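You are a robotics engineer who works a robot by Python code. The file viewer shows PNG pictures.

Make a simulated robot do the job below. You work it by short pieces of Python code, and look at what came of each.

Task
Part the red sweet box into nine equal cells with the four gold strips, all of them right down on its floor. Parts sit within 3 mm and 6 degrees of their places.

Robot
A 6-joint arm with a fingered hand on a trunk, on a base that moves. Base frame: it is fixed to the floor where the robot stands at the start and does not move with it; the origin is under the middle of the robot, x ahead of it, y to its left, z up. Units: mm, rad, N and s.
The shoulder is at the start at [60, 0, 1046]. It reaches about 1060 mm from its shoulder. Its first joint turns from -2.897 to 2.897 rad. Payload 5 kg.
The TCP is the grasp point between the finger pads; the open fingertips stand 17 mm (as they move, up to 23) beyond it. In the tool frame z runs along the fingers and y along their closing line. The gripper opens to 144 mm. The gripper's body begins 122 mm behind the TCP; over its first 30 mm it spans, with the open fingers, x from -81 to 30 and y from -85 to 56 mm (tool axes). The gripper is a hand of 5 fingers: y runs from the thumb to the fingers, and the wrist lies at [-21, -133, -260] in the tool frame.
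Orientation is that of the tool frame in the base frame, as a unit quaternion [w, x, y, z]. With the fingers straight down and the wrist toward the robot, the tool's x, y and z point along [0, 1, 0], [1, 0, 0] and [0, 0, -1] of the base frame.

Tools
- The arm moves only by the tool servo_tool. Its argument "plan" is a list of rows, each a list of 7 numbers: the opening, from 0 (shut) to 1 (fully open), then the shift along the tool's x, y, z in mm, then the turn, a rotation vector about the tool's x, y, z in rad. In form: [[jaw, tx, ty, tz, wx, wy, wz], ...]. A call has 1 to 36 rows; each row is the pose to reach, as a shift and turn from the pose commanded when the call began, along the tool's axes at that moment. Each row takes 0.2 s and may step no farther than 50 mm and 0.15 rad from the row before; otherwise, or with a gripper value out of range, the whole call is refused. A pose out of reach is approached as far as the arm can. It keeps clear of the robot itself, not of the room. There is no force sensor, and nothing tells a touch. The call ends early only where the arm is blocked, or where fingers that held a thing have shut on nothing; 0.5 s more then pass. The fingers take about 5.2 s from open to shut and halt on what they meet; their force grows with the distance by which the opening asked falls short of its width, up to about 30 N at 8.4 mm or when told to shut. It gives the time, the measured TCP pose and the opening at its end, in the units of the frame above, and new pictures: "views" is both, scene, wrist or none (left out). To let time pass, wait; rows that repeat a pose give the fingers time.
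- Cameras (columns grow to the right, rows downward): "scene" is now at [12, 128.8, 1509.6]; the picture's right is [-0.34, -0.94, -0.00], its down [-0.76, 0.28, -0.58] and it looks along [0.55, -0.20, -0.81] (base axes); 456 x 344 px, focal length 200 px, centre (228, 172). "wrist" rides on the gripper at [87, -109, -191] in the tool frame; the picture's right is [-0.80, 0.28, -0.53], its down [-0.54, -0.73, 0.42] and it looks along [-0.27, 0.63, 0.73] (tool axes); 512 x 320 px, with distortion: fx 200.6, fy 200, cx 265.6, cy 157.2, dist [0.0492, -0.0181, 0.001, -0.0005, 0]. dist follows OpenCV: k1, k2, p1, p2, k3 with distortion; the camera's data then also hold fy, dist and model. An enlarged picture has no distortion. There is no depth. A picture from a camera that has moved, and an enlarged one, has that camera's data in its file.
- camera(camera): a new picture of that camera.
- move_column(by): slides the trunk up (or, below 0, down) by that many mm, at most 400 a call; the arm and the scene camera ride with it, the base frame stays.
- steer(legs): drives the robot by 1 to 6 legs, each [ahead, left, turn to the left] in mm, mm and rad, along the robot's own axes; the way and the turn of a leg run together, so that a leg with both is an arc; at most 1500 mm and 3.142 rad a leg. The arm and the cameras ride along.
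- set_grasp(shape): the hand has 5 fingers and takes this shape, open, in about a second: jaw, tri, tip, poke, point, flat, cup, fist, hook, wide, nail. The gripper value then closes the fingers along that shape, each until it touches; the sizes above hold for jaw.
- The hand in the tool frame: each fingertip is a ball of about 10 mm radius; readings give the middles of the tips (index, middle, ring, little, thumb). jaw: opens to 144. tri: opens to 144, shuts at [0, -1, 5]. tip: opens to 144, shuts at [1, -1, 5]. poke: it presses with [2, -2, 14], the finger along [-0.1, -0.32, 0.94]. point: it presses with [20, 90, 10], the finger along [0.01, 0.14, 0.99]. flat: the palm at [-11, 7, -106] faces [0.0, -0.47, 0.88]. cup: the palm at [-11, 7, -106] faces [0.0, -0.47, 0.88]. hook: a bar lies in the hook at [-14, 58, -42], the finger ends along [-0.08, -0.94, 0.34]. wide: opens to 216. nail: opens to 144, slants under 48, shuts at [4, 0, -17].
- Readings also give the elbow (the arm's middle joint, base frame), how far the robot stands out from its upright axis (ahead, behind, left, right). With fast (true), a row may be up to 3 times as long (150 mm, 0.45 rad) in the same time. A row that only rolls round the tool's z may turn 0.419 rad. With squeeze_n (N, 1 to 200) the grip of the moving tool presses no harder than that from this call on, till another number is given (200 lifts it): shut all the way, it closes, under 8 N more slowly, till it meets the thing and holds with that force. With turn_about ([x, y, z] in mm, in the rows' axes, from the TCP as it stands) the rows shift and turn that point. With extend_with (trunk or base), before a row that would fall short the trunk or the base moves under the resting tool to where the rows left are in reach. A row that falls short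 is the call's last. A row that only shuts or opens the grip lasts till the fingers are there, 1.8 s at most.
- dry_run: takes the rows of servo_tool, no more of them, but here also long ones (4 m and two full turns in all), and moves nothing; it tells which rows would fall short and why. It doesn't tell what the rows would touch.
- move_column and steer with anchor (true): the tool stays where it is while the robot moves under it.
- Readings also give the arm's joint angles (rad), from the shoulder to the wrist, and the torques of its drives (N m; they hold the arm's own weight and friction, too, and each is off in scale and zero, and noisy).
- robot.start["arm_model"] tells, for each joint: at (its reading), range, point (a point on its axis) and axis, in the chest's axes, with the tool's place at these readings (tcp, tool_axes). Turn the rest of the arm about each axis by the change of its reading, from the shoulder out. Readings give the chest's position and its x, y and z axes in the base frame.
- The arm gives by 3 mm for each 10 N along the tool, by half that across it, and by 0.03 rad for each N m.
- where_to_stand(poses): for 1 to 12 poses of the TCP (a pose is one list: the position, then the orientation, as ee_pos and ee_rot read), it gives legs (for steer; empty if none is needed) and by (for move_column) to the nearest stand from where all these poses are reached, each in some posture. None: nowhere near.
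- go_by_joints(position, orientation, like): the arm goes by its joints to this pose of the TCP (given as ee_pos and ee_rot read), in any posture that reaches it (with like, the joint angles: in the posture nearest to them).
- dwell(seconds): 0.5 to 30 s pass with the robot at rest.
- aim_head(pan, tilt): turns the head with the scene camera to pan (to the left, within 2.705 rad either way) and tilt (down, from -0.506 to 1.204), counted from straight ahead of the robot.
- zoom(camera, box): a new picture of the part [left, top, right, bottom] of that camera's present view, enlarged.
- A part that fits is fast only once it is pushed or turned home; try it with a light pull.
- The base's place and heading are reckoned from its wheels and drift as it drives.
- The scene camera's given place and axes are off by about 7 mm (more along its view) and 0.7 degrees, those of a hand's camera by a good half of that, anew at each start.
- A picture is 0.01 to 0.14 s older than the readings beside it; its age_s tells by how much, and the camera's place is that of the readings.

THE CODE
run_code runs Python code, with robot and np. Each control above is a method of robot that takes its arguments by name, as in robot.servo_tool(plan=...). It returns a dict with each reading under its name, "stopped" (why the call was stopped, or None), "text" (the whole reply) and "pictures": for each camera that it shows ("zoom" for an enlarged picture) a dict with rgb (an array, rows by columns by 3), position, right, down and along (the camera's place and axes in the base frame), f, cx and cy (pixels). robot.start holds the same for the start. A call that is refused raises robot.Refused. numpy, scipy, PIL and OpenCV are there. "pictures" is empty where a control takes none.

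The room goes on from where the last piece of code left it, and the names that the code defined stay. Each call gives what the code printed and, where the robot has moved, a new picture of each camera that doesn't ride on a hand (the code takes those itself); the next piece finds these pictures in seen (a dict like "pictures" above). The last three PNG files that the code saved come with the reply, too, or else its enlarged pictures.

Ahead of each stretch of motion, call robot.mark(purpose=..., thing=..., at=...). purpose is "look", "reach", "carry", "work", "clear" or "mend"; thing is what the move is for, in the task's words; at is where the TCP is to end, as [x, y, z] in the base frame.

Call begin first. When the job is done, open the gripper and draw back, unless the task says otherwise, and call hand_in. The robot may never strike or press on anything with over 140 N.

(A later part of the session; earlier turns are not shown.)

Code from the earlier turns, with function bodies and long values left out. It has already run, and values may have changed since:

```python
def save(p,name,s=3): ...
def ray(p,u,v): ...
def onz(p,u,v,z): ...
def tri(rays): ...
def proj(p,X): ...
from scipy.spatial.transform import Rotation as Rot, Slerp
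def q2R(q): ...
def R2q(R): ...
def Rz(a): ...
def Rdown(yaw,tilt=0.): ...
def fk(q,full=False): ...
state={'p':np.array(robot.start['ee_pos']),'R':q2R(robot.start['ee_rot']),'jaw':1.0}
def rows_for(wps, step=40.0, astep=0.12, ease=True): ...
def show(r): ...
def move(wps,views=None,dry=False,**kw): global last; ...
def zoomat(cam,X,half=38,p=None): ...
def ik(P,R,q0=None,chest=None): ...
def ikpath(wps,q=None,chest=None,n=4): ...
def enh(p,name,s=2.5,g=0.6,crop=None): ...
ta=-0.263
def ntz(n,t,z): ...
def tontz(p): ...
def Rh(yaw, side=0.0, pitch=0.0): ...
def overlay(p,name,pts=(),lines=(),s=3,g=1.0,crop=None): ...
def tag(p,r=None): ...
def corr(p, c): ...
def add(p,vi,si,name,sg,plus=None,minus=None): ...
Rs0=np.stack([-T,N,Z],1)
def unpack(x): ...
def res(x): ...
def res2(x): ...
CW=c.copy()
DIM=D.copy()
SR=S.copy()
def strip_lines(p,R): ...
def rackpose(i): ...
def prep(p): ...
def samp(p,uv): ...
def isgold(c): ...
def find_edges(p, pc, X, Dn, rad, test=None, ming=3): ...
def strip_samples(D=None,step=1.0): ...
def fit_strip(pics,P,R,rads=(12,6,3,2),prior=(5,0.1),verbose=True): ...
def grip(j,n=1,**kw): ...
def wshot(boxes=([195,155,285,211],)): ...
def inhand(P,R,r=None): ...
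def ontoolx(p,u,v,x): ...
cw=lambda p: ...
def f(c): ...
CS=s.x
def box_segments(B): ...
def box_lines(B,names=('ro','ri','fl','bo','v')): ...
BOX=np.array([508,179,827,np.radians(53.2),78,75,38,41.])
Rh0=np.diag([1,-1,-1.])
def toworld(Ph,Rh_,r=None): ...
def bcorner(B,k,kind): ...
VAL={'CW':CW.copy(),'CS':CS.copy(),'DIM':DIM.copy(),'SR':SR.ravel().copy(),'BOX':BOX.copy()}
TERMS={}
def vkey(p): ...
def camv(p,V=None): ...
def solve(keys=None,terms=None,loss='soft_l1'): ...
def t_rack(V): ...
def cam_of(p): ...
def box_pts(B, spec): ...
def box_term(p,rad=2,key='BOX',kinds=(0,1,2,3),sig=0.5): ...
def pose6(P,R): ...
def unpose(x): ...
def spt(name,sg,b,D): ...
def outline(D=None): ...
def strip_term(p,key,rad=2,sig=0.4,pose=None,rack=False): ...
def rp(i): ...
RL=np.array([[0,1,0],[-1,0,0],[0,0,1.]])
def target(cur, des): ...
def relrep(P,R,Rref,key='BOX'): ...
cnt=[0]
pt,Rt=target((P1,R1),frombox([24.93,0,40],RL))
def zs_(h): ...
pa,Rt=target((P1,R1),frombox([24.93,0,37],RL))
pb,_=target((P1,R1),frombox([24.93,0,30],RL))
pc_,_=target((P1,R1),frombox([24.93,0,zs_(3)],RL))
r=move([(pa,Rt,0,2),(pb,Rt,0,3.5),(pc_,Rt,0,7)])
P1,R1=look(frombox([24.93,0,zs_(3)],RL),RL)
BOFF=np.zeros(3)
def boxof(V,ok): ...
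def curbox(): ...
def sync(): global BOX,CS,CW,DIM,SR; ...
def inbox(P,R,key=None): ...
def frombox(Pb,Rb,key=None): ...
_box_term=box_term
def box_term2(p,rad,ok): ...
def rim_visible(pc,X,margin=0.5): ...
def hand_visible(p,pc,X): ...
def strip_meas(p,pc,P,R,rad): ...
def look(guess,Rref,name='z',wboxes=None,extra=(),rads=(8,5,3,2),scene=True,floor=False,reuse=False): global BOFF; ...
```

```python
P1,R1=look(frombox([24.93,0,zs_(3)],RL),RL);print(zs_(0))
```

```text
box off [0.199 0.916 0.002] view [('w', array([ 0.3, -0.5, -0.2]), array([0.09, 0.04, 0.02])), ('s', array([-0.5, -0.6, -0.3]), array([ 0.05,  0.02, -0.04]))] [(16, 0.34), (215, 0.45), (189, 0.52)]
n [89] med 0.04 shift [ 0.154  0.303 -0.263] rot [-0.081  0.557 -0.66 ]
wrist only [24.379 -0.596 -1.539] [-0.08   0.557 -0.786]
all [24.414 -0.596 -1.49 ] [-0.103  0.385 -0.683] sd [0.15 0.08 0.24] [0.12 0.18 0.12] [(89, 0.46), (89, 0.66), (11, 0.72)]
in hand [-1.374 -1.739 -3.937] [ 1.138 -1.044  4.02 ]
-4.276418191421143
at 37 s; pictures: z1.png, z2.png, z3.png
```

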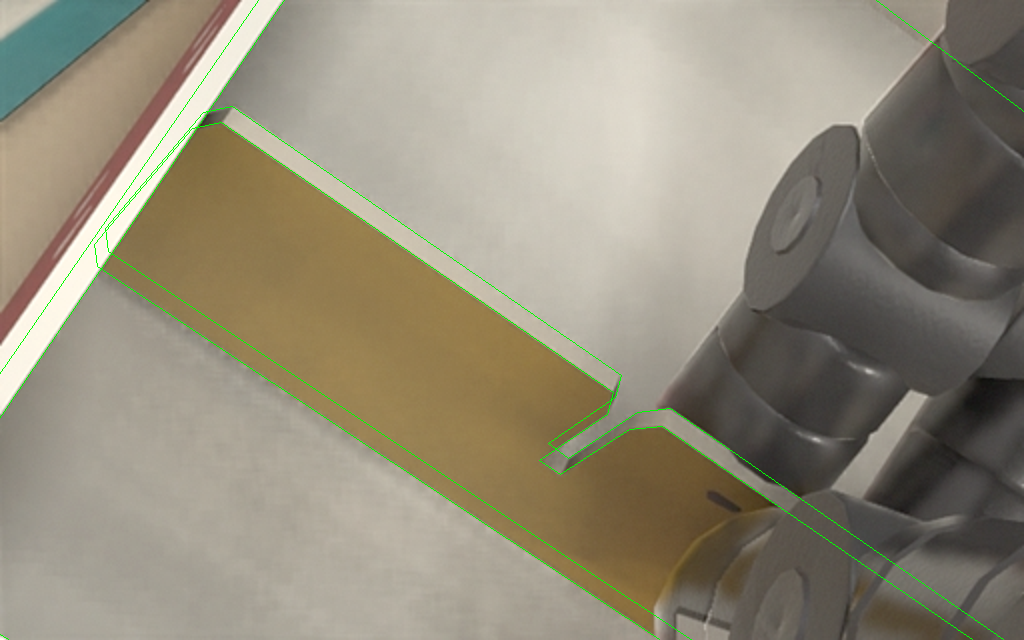

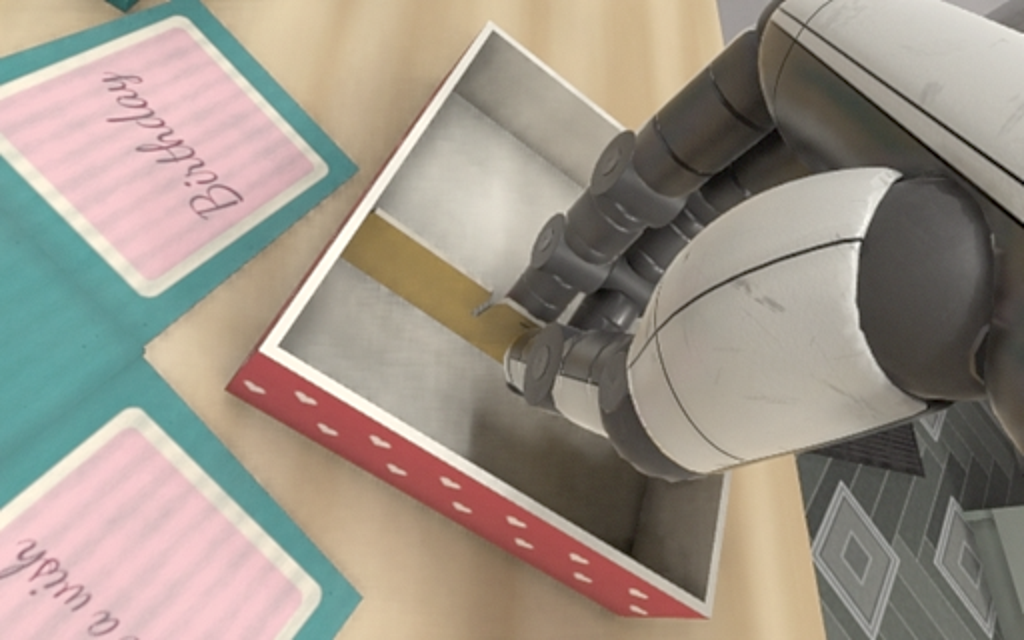

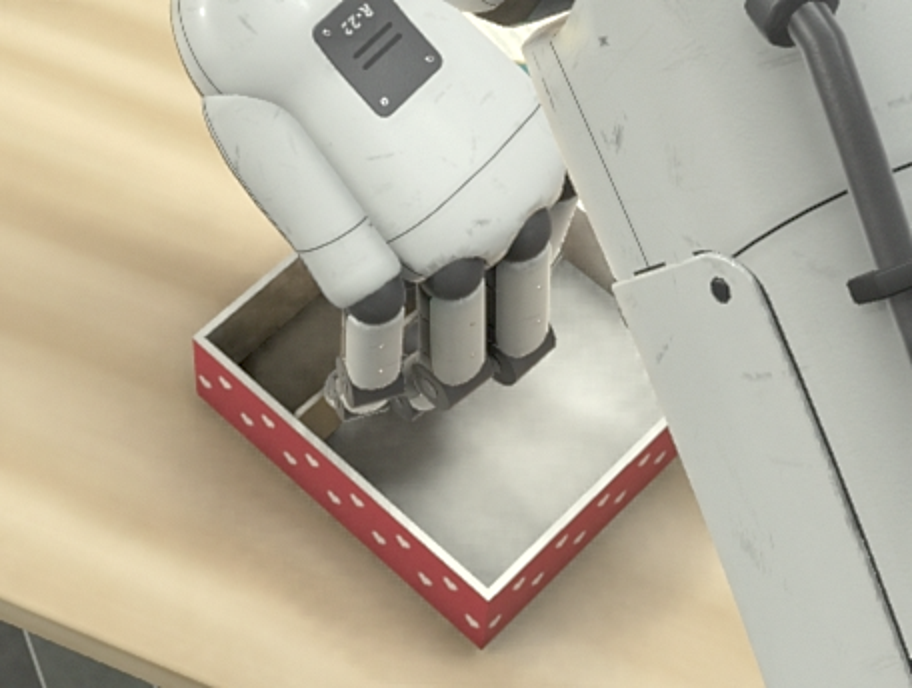

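```python
des=frombox([24.93,-0.2,zs_(0.6)],RL)
pa,Rt=target((P1,R1),des)
r=move([(pa,Rt,0,1.0)],squeeze_n=2);print(r['fingertips'])
P1,R1=look(des,RL)
```

```text
{'stopped': None, 'clock': 38.1, 'ee_pos': [524.6, 193.7, 821.5], 'ee_rot': [0.015, 0.961, -0.276, 0.007], 'opening': 0.0, 'joint angles': [-0.564, 0.925, 0.0, 1.484, -0.778, 1.621, 2.375], 'joint torques': [0.31, -32.96, -0.25, -8.76, -0.67, 1.29, 0.08], 'trunk travel left (down, up)': [-585.0, 5.0]}
err [-0.926  0.47   0.161] [-0.227  0.218  0.292]
[[8.9, 9.1, 5.7], [-16.3, 9.4, 4.3], [-39.6, 5.7, 0.5], [-61.0, 6.9, -18.1], [-0.7, -12.0, 4.5]]
box off [0.146 1.324 0.002] view [('w', array([ 0.6, -0.7, -0.6]), array([ 0.03,  0.06, -0.03])), ('s', array([-0.5, -0.6, -0. ]), array([ 0.05, -0.01, -0.02]))] [(17, 0.56), (217, 0.5), (184, 0.65)]
n [93] med 0.06 shift [-1.101  0.671 -0.597] rot [-0.949 -1.156  0.985]
wrist only [25.304  0.616 -4.273] [-0.949 -1.156  0.988]
all [25.501  0.519 -3.956] [-1.001 -1.089  0.953] sd [0.13 0.08 0.22] [0.11 0.16 0.11] [(93, 0.37), (91, 1.12), (5, 0.31)]
in hand [-1.716 -2.993 -3.13 ] [ 0.348 -0.241  3.589]
at 38 s; pictures: scene, z1.png, z2.png, z3.png
```

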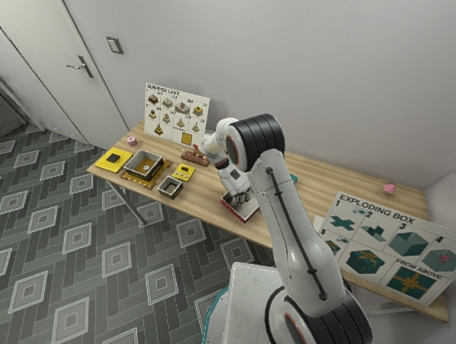

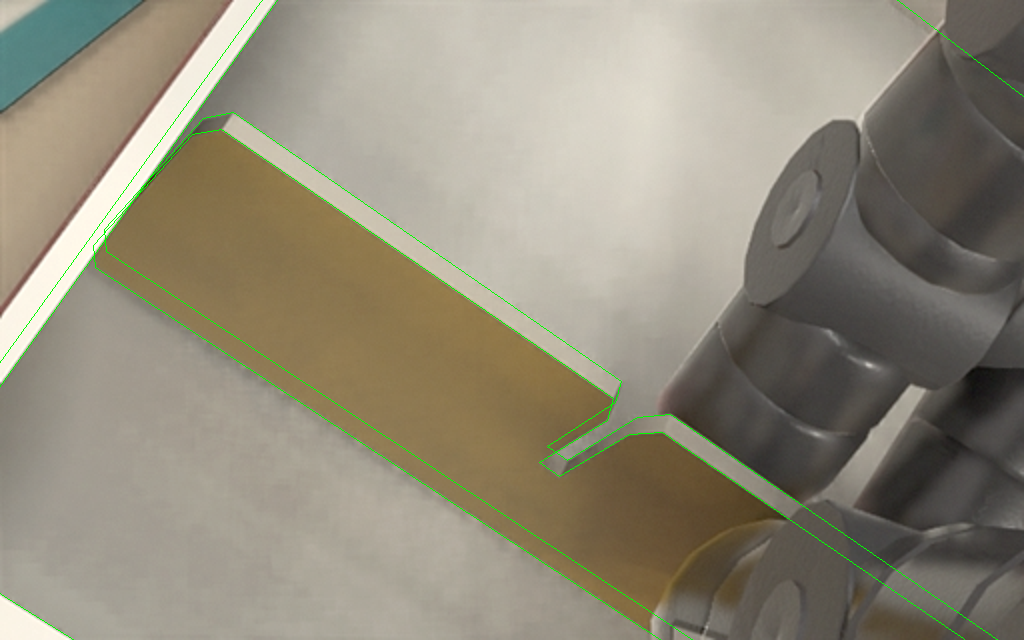

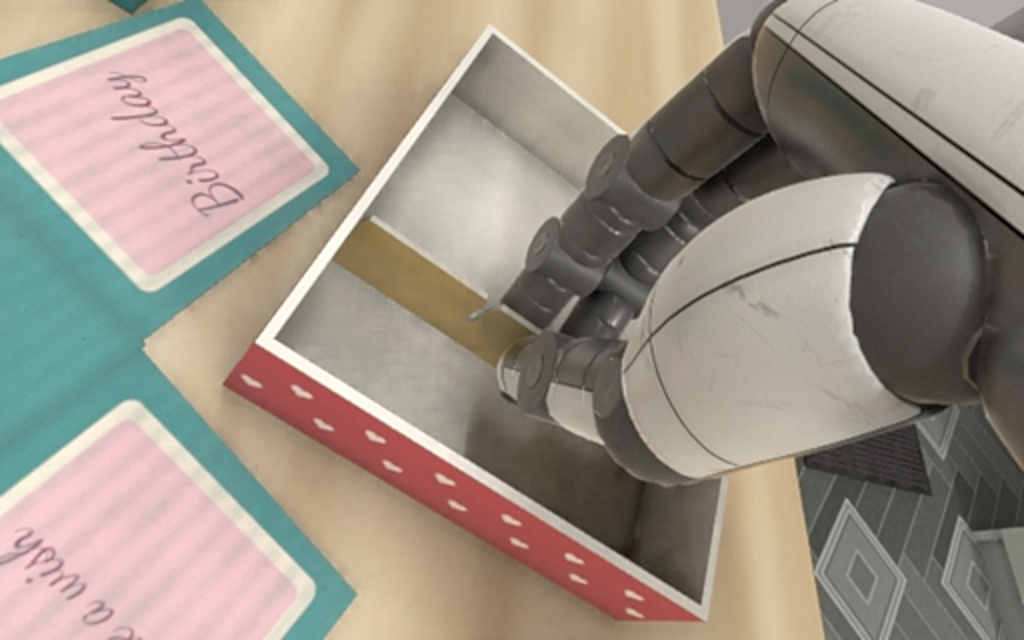

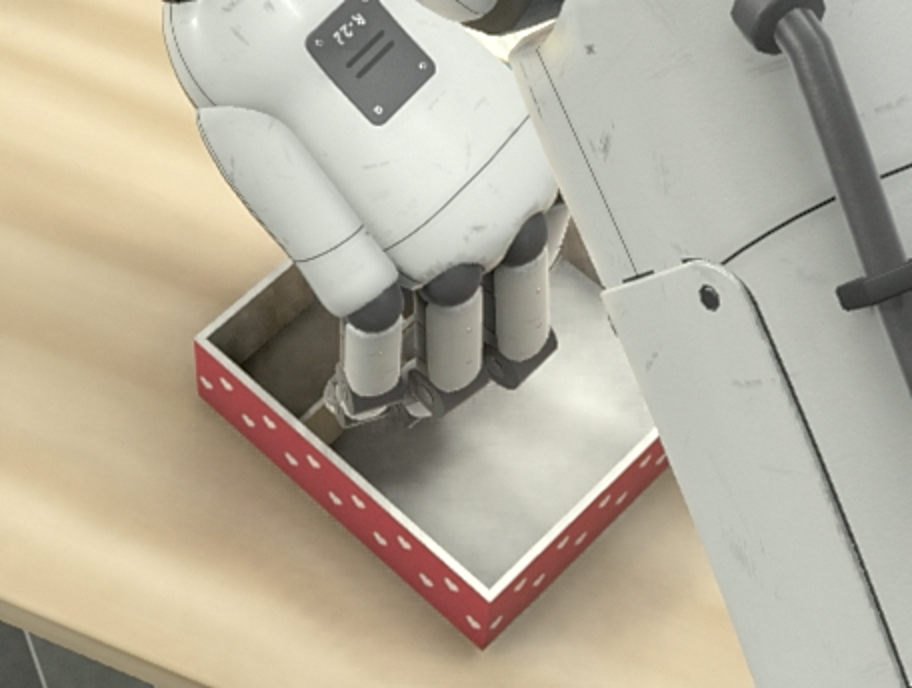

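```python
def ridge_term(p,key,rad=3,sig=0.35,pose=None):
    pose=pose or (lambda V:unpose(V[key]))
    P,R=pose(VAL);pc=camv(p);up=R[2,2]>0
    a=np.arange(-71,71.1,1.5)
    a=a[abs(abs(a)-DIM[3]/2)>4.5]
    Xl=np.stack([a,0*a,0*a+(0 if up else -DIM[1])],1);X=P+Xl@R.T
    ok=rim_visible(pc,X,1)&hand_visible(p,pc,X);Xl,X=Xl[ok],X[ok]
    o=[]
    if len(X):
      uv=proj(pc,X);tg=proj(pc,X+R[:,0])-uv;tg/=np.linalg.norm(tg,axis=1)[:,None];nr=np.stack([-tg[:,1],tg[:,0]],1)
      hw=np.abs(((proj(pc,X+R[:,1]*DIM[2]/2)-uv)*nr).sum(1));ss=np.arange(-rad,rad+.01,.1);H,W=p['rgb'].shape[:2]
      for i in range(len(X)):
        if not(8<uv[i,0]<W-8 and 8<uv[i,1]<H-8): continue
        g=lambda d:samp(p,uv[i]+nr[i]*(ss+d)[:,None])[:,2]
        h=max(hw[i],1.2)
        g1=g(-h+.6)-g(-h-.6);g2=g(h-.6)-g(h+.6);sc=np.sqrt(np.clip(g1,0,None)*np.clip(g2,0,None));k=sc.argmax()
        if sc[k]>6 and 0<k<len(ss)-1: o.append((Xl[i],uv[i]+nr[i]*ss[k],nr[i]))
    if not o: return lambda V:np.zeros(1)
    Xl,uv,nr=[np.array(x) for x in zip(*o)]
    def fn(V):
        P,R=pose(V);return ((proj(camv(p,V),P+Xl@R.T)-uv)*nr).sum(1)/sig
    fn.Xl=Xl;return fn
_strip_term=strip_term
def strip_term(p,key,rad=2,sig=0.4,pose=None,rack=False):
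    f1=_strip_term(p,key,rad,sig,pose,rack)
    if p['rgb'].shape[1]==512: return f1
    f2=ridge_term(p,key,max(rad,2.5),pose=pose)
    return lambda V:np.r_[f1(V)/1.5,f2(V)]
P1,R1=look((P1,R1),RL,reuse=True)
```

```text
box off [0.078 1.363 0.002] view [('w', array([ 0.5, -0.6, -0.6]), array([ 0.05,  0.09, -0.03])), ('s', array([-0.5, -0.6, -0.2]), array([ 0.05, -0.01, -0.02]))] [(18, 0.48), (216, 0.51), (185, 0.8)]
n [93] med 0.05 shift [-0.183 -0.203 -0.298] rot [ 0.017 -0.066  0.039]
wrist only [25.3    0.618 -4.254] [-0.983 -1.155  0.998]
all [25.755  0.404 -3.522] [-1.105 -1.253  1.065] sd [0.08 0.05 0.14] [0.08 0.13 0.08] [(92, 0.35), (91, 1.13), (19, 2.35)]
in hand [-1.648 -3.223 -3.569] [ 0.238 -0.081  3.482]
at 38 s; pictures: z1.png, z2.png, z3.png
```

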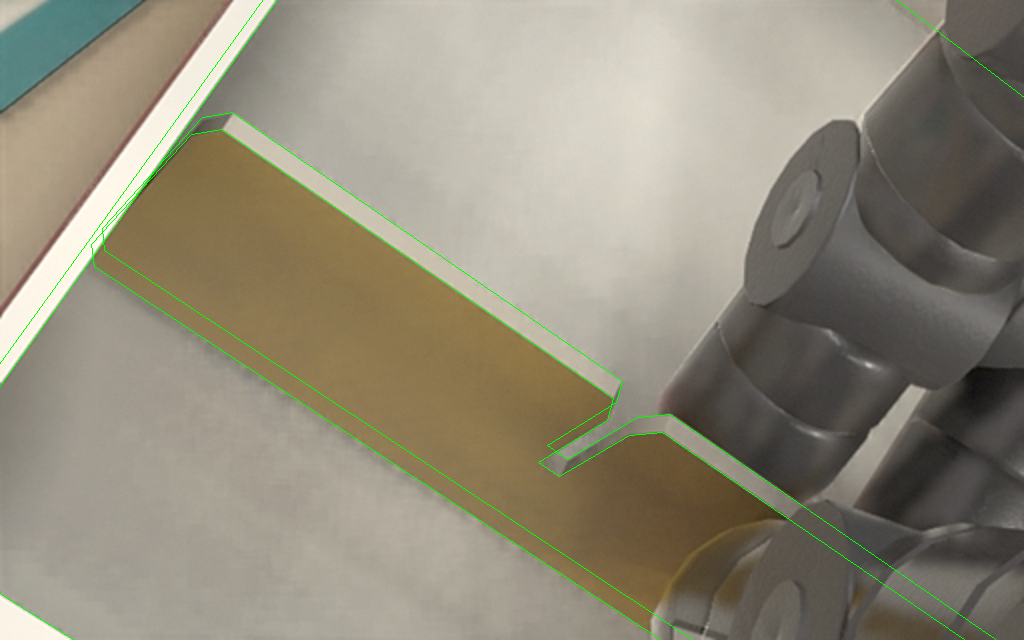

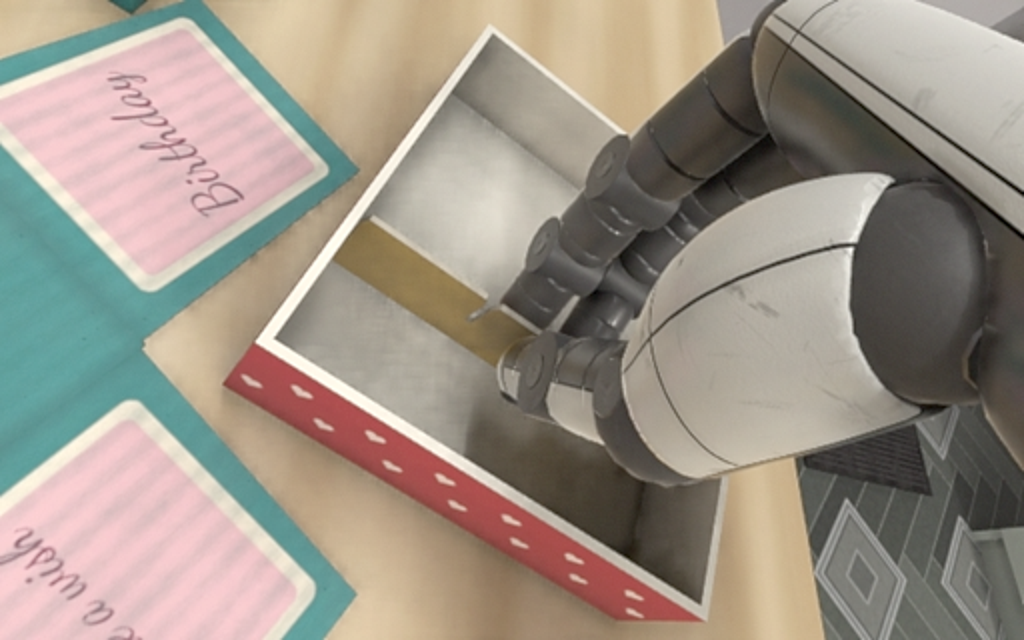

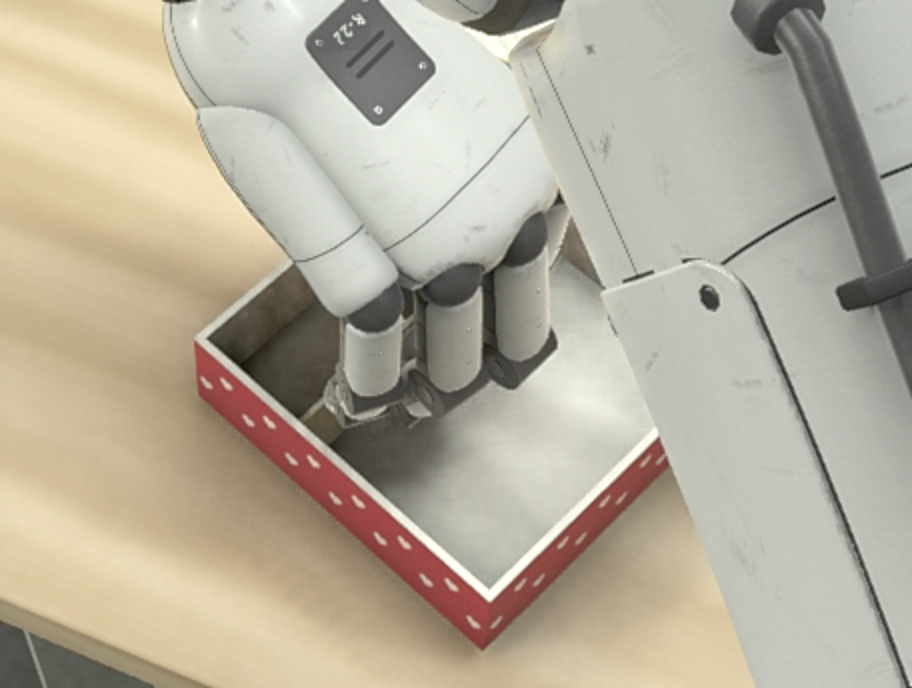

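```python
des=frombox([25.0,0.1,zs_(-0.1)],RL@Rot.from_rotvec(np.radians([-.1,-.25,.2])).as_matrix())
pa,Rt=target((P1,R1),des)
r=move([(pa,Rt,0,0.7)])
P1,R1=look(des,RL)
pp,aa=relrep(P1,R1,RL)
if abs(aa[0])<1.3 and abs(pp[0]-25)<1 and pp[2]<zs_(0.7):
    robot.mark(purpose='clear', thing='first gold strip', at=list(state['p']+[0,0,60]))
    r=grip(0.095);print(r['fingertips'])
    P1,R1=look(des,RL,floor=True)
```

```text
{'stopped': None, 'clock': 38.8, 'ee_pos': [524.8, 192.7, 821.5], 'ee_rot': [0.005, 0.959, -0.283, 0.0], 'opening': 0.0, 'joint angles': [-0.548, 0.916, 0.0, 1.492, -0.752, 1.602, 2.367], 'joint torques': [0.55, -33.21, -0.34, -8.77, -0.74, 1.37, 0.06], 'trunk travel left (down, up)': [-585.0, 5.0]}
err [-0.444  0.177  1.12 ] [-0.3    0.449  0.326]
box off [-0.079  0.354  0.003] view [('s', array([ 0. , -0.5, -0.4]), array([ 0.04,  0.02, -0.05])), ('w', array([ 0.1,  0.1, -0.2]), array([0.03, 0.04, 0.11]))] [(17, 0.38), (225, 0.48), (193, 0.52)]
n [90] med 0.05 shift [ 0.718 -1.996 -0.205] rot [-0.05  -0.607 -0.592]
wrist only [23.91  -0.175 -4.575] [-0.148 -0.857 -0.451]
all [24.561 -0.49  -3.524] [-0.355 -1.155 -0.282] sd [0.08 0.04 0.13] [0.08 0.12 0.08] [(91, 0.46), (89, 0.51), (24, 2.03)]
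in hand [-1.267 -1.803 -3.47 ] [0.153 0.962 3.939]
at 39 s; pictures: scene, z1.png, z2.png, z3.png
```

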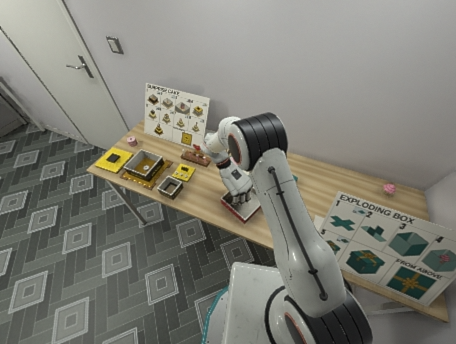

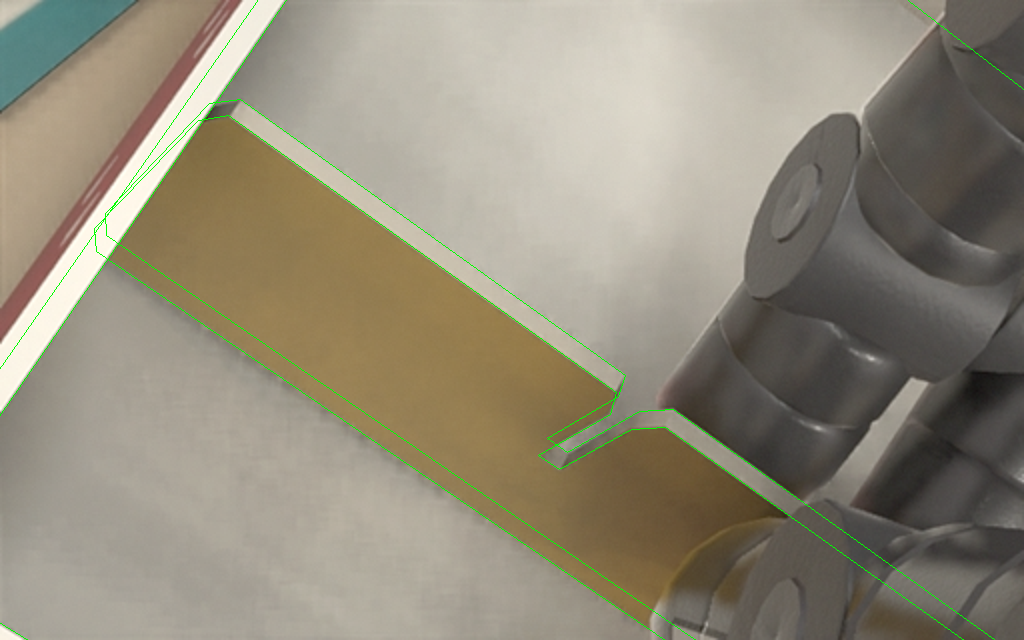

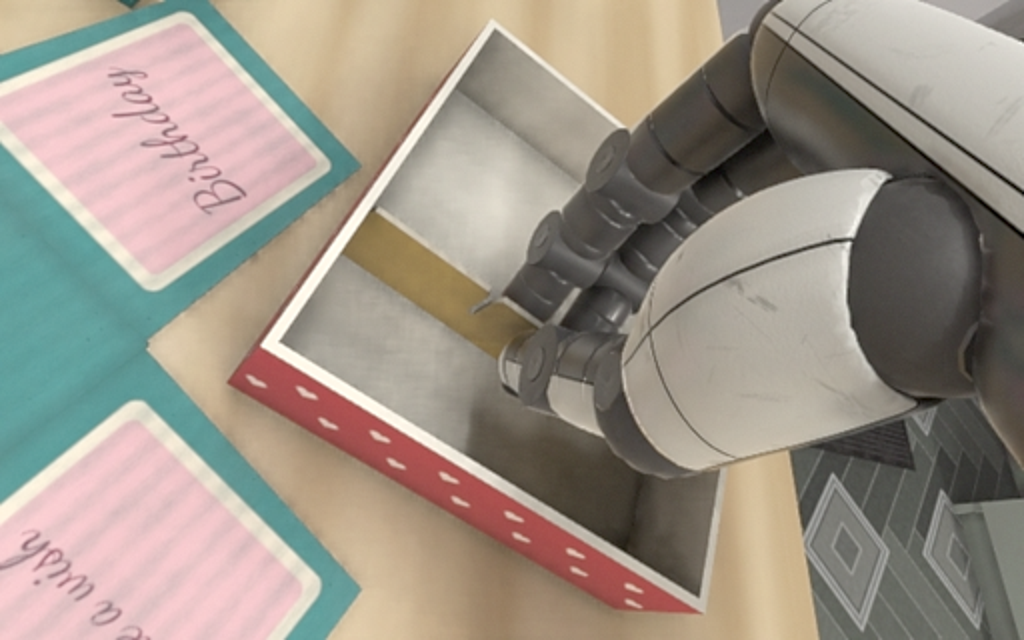

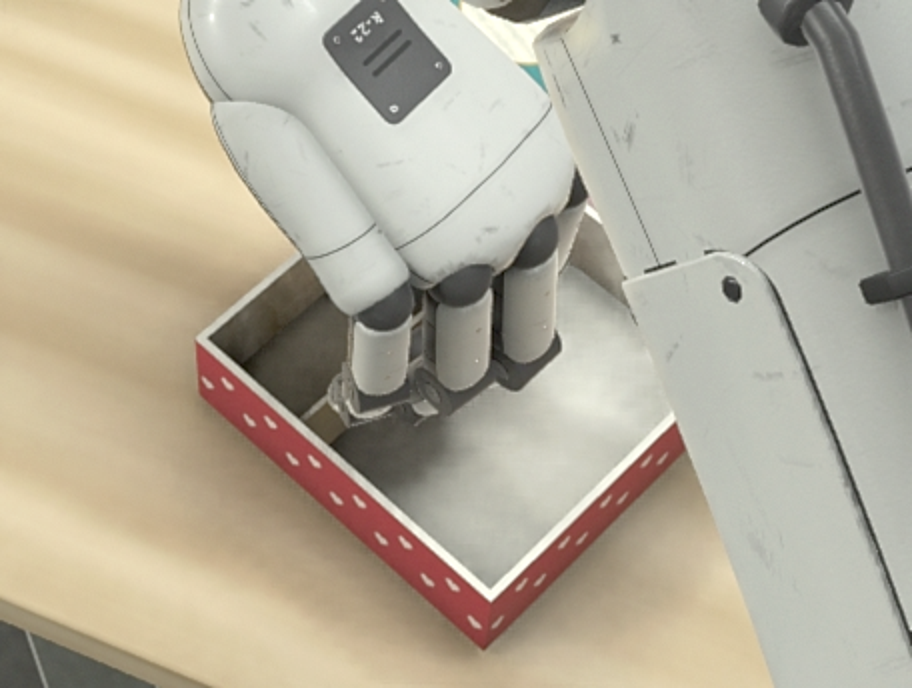

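```python
robot.mark(purpose='clear', thing='first gold strip', at=list(state['p']+[0,0,60]))
r=grip(0.095);print(r['fingertips'])
P1,R1=look((P1,R1),RL,floor=True)
```

```text
{'stopped': None, 'clock': 40.0, 'ee_pos': [524.8, 192.5, 821.7], 'ee_rot': [0.003, 0.959, -0.283, 0.0], 'opening': 11.4, 'joint angles': [-0.548, 0.915, 0.0, 1.494, -0.752, 1.602, 2.365], 'joint torques': [0.05, -32.86, -0.4, -8.9, -0.72, 1.41, 0.05], 'trunk travel left (down, up)': [-585.0, 5.0]}
err [-0.444 -0.023  1.32 ] [-0.081  0.384  0.327]
[[8.6, 15.1, 6.3], [-15.5, 17.1, 6.7], [-39.0, 18.6, 0.9], [-59.7, 20.0, -17.7], [0.5, -17.7, 4.3]]
box off [-0.04   0.4    0.003] view [('s', array([ 0. , -0.3, -0.1]), array([ 0.05,  0.02, -0.05])), ('w', array([ 0.1, -0.1, -0.1]), array([-0.05,  0.  ,  0.03]))] [(15, 0.54), (212, 0.57), (190, 0.63)]
n [95] med 0.04 shift [ 0.103  0.186 -1.282] rot [0.158 1.184 0.347]
wrist only [24.679 -0.602 -4.805] [-0.197  0.03   0.095]
all [24.903 -0.644 -4.471] [-0.38  -1.371  0.892] sd [0.09 0.05 0.15] [0.09 0.14 0.09] [(96, 0.67), (94, 0.47), (53, 2.03)]
on floor [24.642 -0.574 -4.705] [-0.229 -0.381  0.471] [(96, 0.64), (94, 0.49), (53, 2.7)]
in hand [-1.272 -2.126 -2.083] [0.086 0.267 3.214]
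at 40 s; pictures: scene, z1.png, z2.png, z3.png
```

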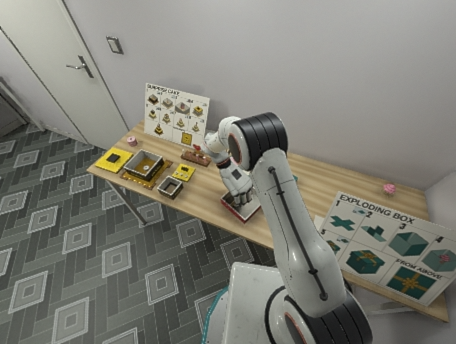

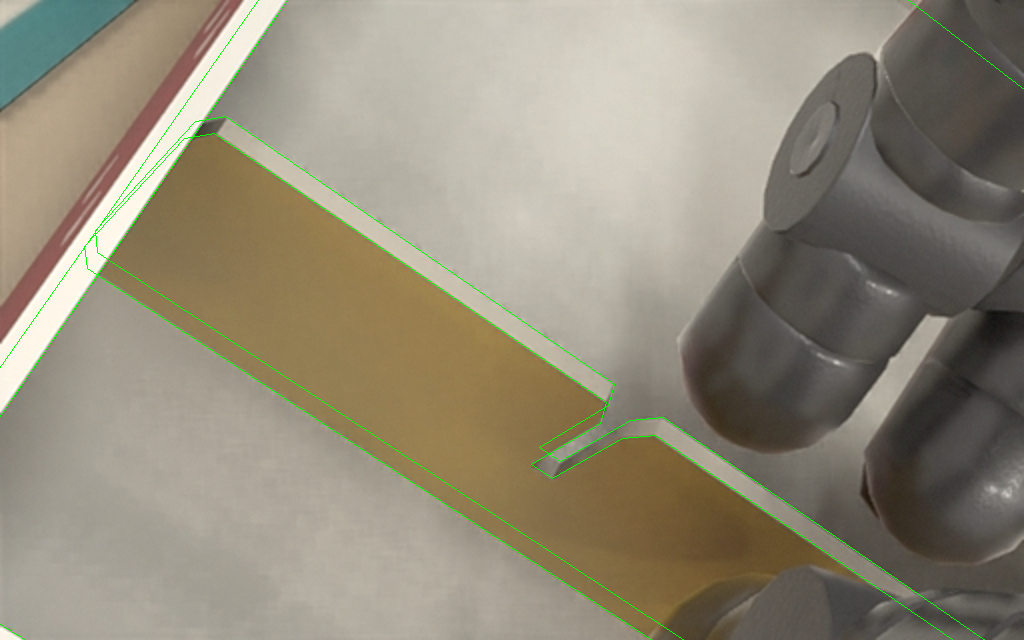

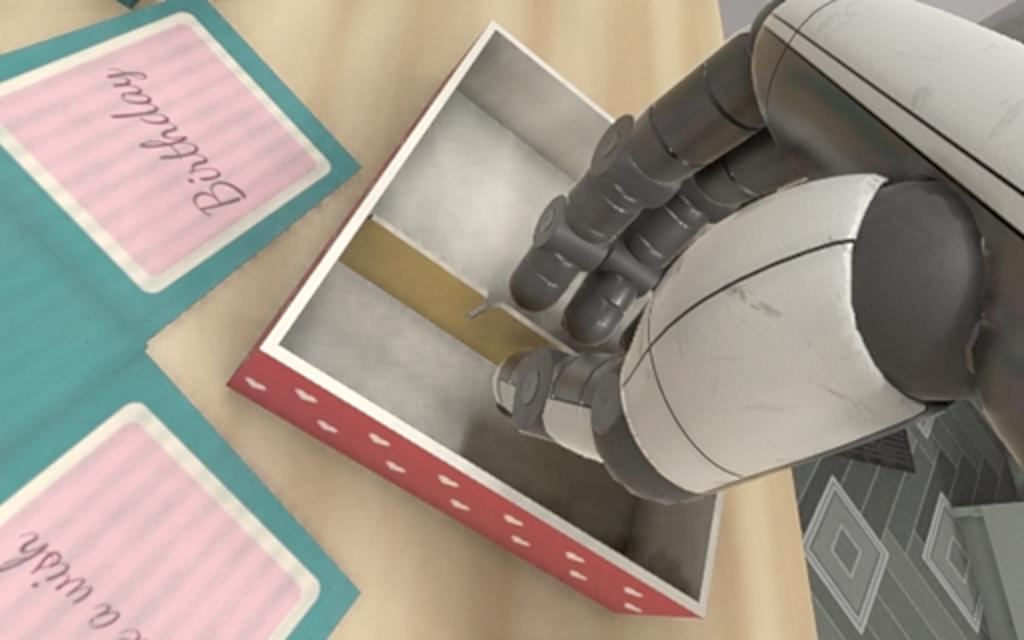

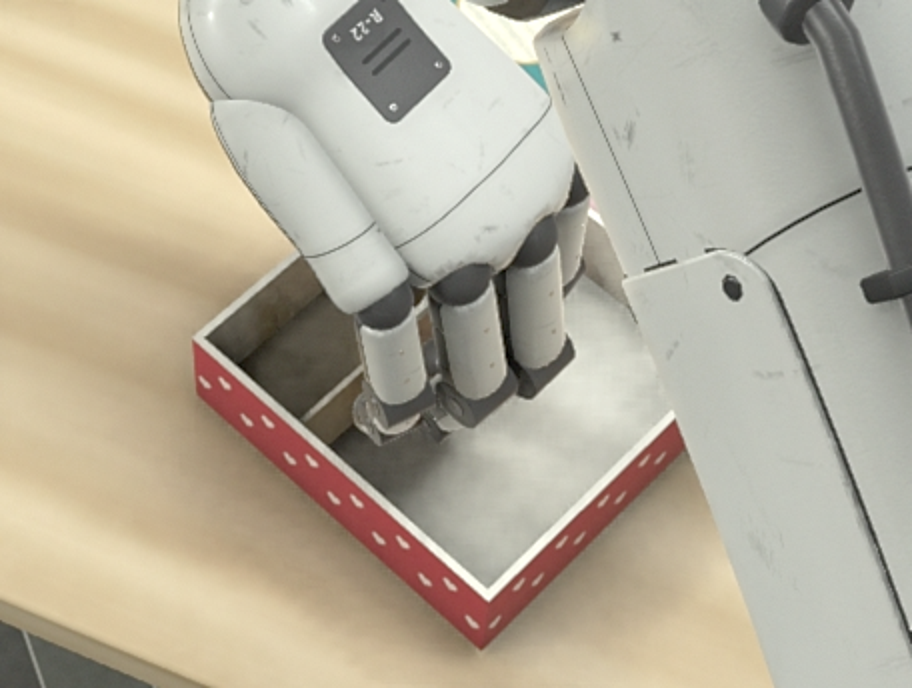

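```python
S1=(P1.copy(),R1.copy())
p0=state['p'].copy();Rc=state['R'].copy();yawR=np.degrees(ta)-180
up=p0-Rc[:,1]*0.7
wps=[(up+[0,0,24],Rc,0.095,8),(up+[0,0,60],Rc,0.095,20)]
wps2=[(ntz(600,30,915),Rh(-165),0.095),(ntz(621,-130,895),Rh(-188),0.095,35),(ntz(621,-187,862),Rh(yawR+1),0.095,25)]
r=move(wps+wps2,dry=True)
if 'every row' in r['text']:
    r=move(wps)
    robot.mark(purpose='reach', thing='second gold strip', at=list(ntz(619,-187,823)))
    r=move(wps2,views='both');w=tag(r['pictures']['wrist'])
    wr=wshot([[195,135,295,225]]);P2,R2=fit_strip(wr,*rackpose(1),rads=(6,3,2),prior=(2,.005));print(tontz(P2))
    overlay(camv(wr[0]),'z1.png',[],sum([strip_lines(*rackpose(i)) for i in (1,2)],[]),g=.7,s=2.5)
    zb3=zoomat('scene',BOX[:3],38);overlay(camv(zb3),'z2.png',[],[],g=.8,s=2.5)
```

```text
23 every row is in reach
fingertips at the last pose, as now bent (base frame): [[534.0, -346.0, 855.0], [539.0, -321.0, 855.0], [543.0, -299.0, 860.0], [546.0, -278.0, 879.0], [569.0, -345.0, 857.0]]
{'stopped': None, 'clock': 41.7, 'ee_pos': [525.8, 194.0, 879.5], 'ee_rot': [0.003, 0.959, -0.283, 0.0], 'opening': 11.4, 'joint angles': [-0.548, 0.806, 0.0, 1.517, -0.792, 1.71, 2.295], 'joint torques': [-0.38, -31.94, -0.24, -9.87, -0.89, 1.33, 0.05], 'trunk travel left (down, up)': [-585.0, 5.0]}
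err [ 0.172  0.891 -0.88 ] [-0.081  0.384  0.327]
{'stopped': None, 'clock': 46.3, 'ee_pos': [549.8, -342.5, 861.4], 'ee_rot': [-0.003, -0.617, 0.787, 0.001], 'opening': 11.4, 'joint angles': [0.513, 1.147, 0.0, 0.929, -0.881, 2.093, 2.19], 'joint torques': [-0.07, -38.68, -0.26, -11.2, -0.57, 1.0, 0.06], 'trunk travel left (down, up)': [-585.0, 5.0]}
err [-1.231 -0.483 -0.6  ] [-0.121  0.342  0.261]
n [58] med 0.17 shift [-0.729 -6.358 -2.215] rot [ 8.797 -0.525  0.39 ]
[ 612.795 -183.508  823.899]
at 46 s; pictures: scene, z1.png, z2.png
```

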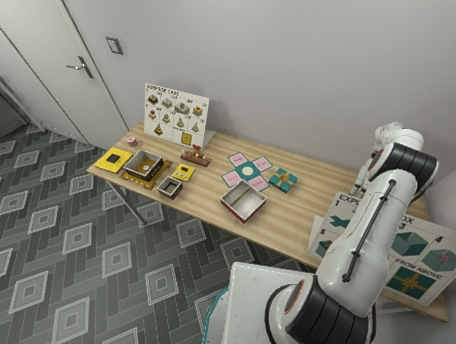

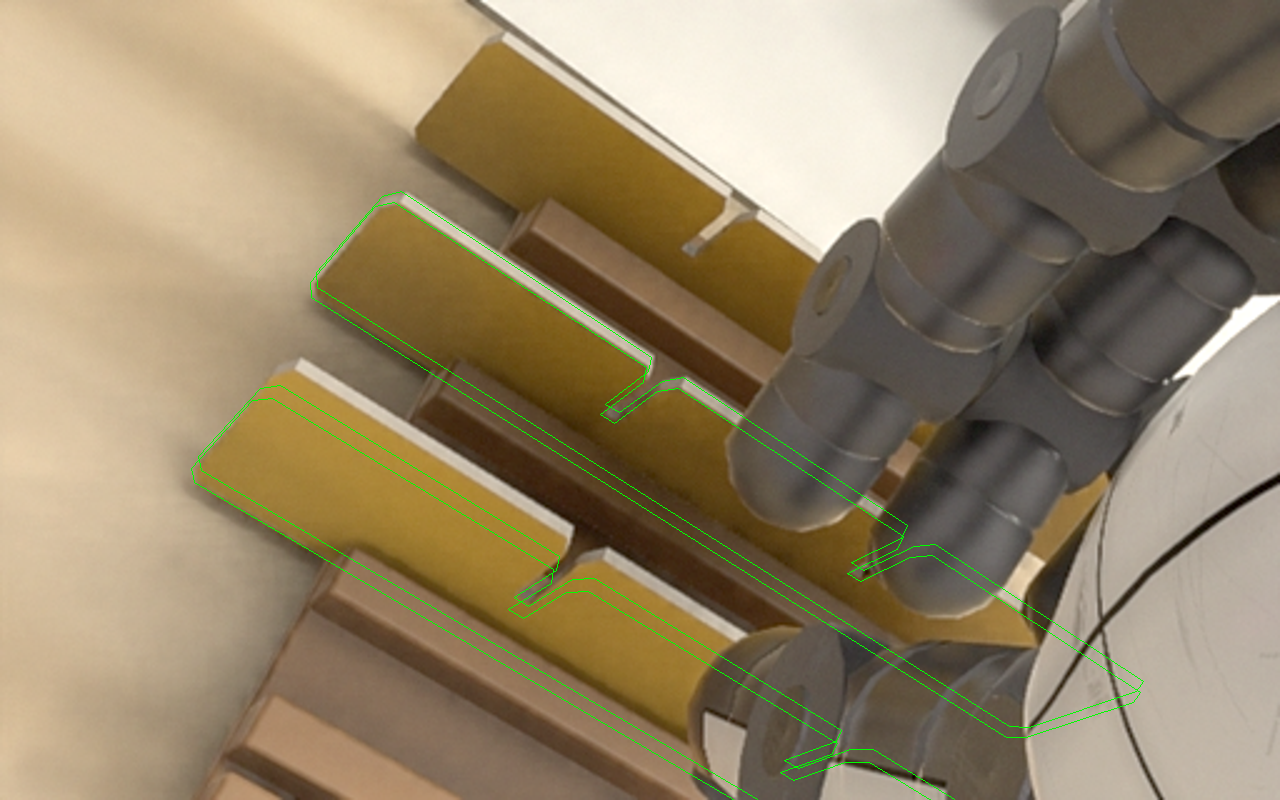

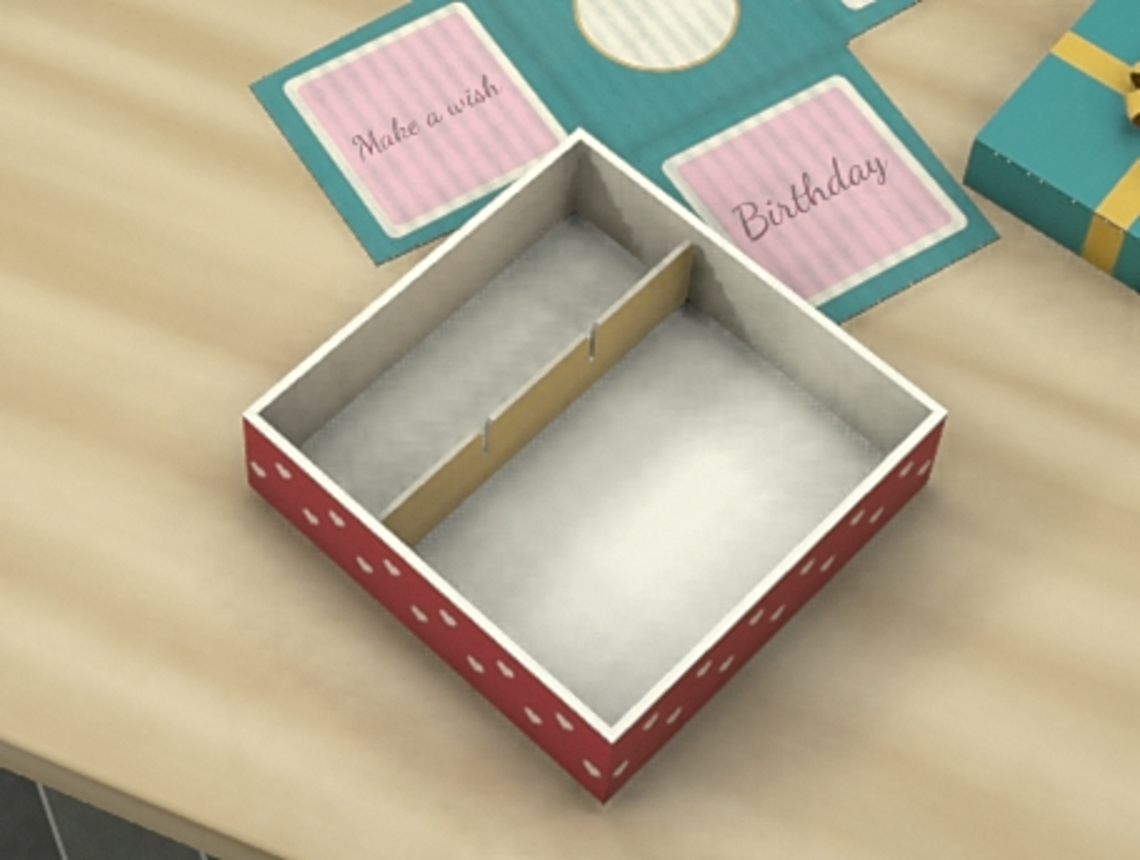

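```python
def fit_rack(pics,i,lean0=0):
    P,R=rackpose(i);Rl=R@Rot.from_rotvec([np.radians(lean0),0,0]).as_matrix();P=P-R[:,2]*DIM[1]+Rl[:,2]*DIM[1]
    VAL['tmp']=pose6(P,Rl);zb=SR[i,2]-DIM[1]
    def fl(V):
        P,R=unpose(V['tmp']);return np.array([((P+R@[a,0,-DIM[1]])[2]-zb)/.15 for a in (-70,70)]*3)
    TERMS['tmpf']=fl
    for rad in (6,4,2):
        ts=['tmpf']
        for k,p in enumerate(pics): TERMS['tmp%d'%k]=strip_term(p,'tmp',rad,rack=True);ts.append('tmp%d'%k)
        solve(['tmp'],ts)
    print([(len(TERMS[t](VAL)),round(float(np.sqrt(np.mean(TERMS[t](VAL)**2))),2)) for t in ts])
    for t in ts: del TERMS[t]
    P,R=unpose(VAL.pop('tmp'));print(tontz(P),np.degrees(Rot.from_matrix(Rs0.T@R).as_rotvec()));return P,R
P2,R2=fit_rack(wr,1,9);P3,R3=fit_rack(wr,2,0)
def scene_check(poses,Rrefs,p=None,floor=True,name='z2.png'):
    global BOFF
    p=p or zoomat('scene',BOX[:3],38)
    cnt[0]+=1;key='L%d'%cnt[0];ok='B%d'%cnt[0];VAL[ok]=BOFF.copy();b0=BOFF.copy()
    TERMS[key+'bp']=lambda V:(V[ok]-b0)/np.array([1,1,.01])
    for rad in (5,2):
        TERMS[key+'b']=box_term2(p,rad,ok);solve([vkey(p),ok],[key+'bp',key+'b'])
    BOFF=VAL[ok].copy();sync();print('box',BOFF,VAL[vkey(p)])
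    out=[]
    for j,(ps,Rref) in enumerate(zip(poses,Rrefs)):
        k=key+'_%d'%j;VAL[k]=pose6(*ps)
        def fl(V,k=k):
            P,R=unpose(V[k]);h=0 if R[2,2]<0 else -V['DIM'][1]
            return np.array(([((P+R@[a,0,h])[2]-(V['BOX'][2]-V['BOX'][6]))/.1 for a in (-70,70)])*4)
        TERMS[k+'f']=fl
        for rad in (4,2):
            TERMS[k]=strip_term(p,k,rad);solve([k],[k]+([k+'f'] if floor else []),loss='cauchy' if rad<3 else 'soft_l1')
        P,R=unpose(VAL[k].copy());print(j,*relrep(P,R,Rref),len(TERMS[k](VAL)),np.median(abs(TERMS[k](VAL))).round(2));out.append((P,R))
    u,v=proj(camv(p),BOX[:3]-[0,0,15])[0]*4
    overlay(camv(p),name,[],sum([strip_lines(*o) for o in out],[]),g=.8,s=4,crop=(int(u-600),int(v-560),int(u+600),int(v+600)))
    scene_check.p=p
    return out
S1,=scene_check([S1],[RL],zb3)
overlay(camv(wr[0]),'z1.png',[],strip_lines(P2,R2),g=.7,s=2)
```

```text
[(6, 0.61), (86, 1.09)]
[ 613.679 -183.837  825.634] [ 8.483 -0.002  0.113]
[(6, 0.67), (86, 0.91)]
[ 582.7   -183.672  826.044] [-0.409  0.029  0.097]
box [-0.326  0.395  0.002] [ 0.038 -0.318  0.05   0.001  0.    -0.   ]
0 [23.338  0.653 -4.277] [-0.093  0.005  0.118] 277 0.23
at 46 s; pictures: z2.png, z1.png
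```

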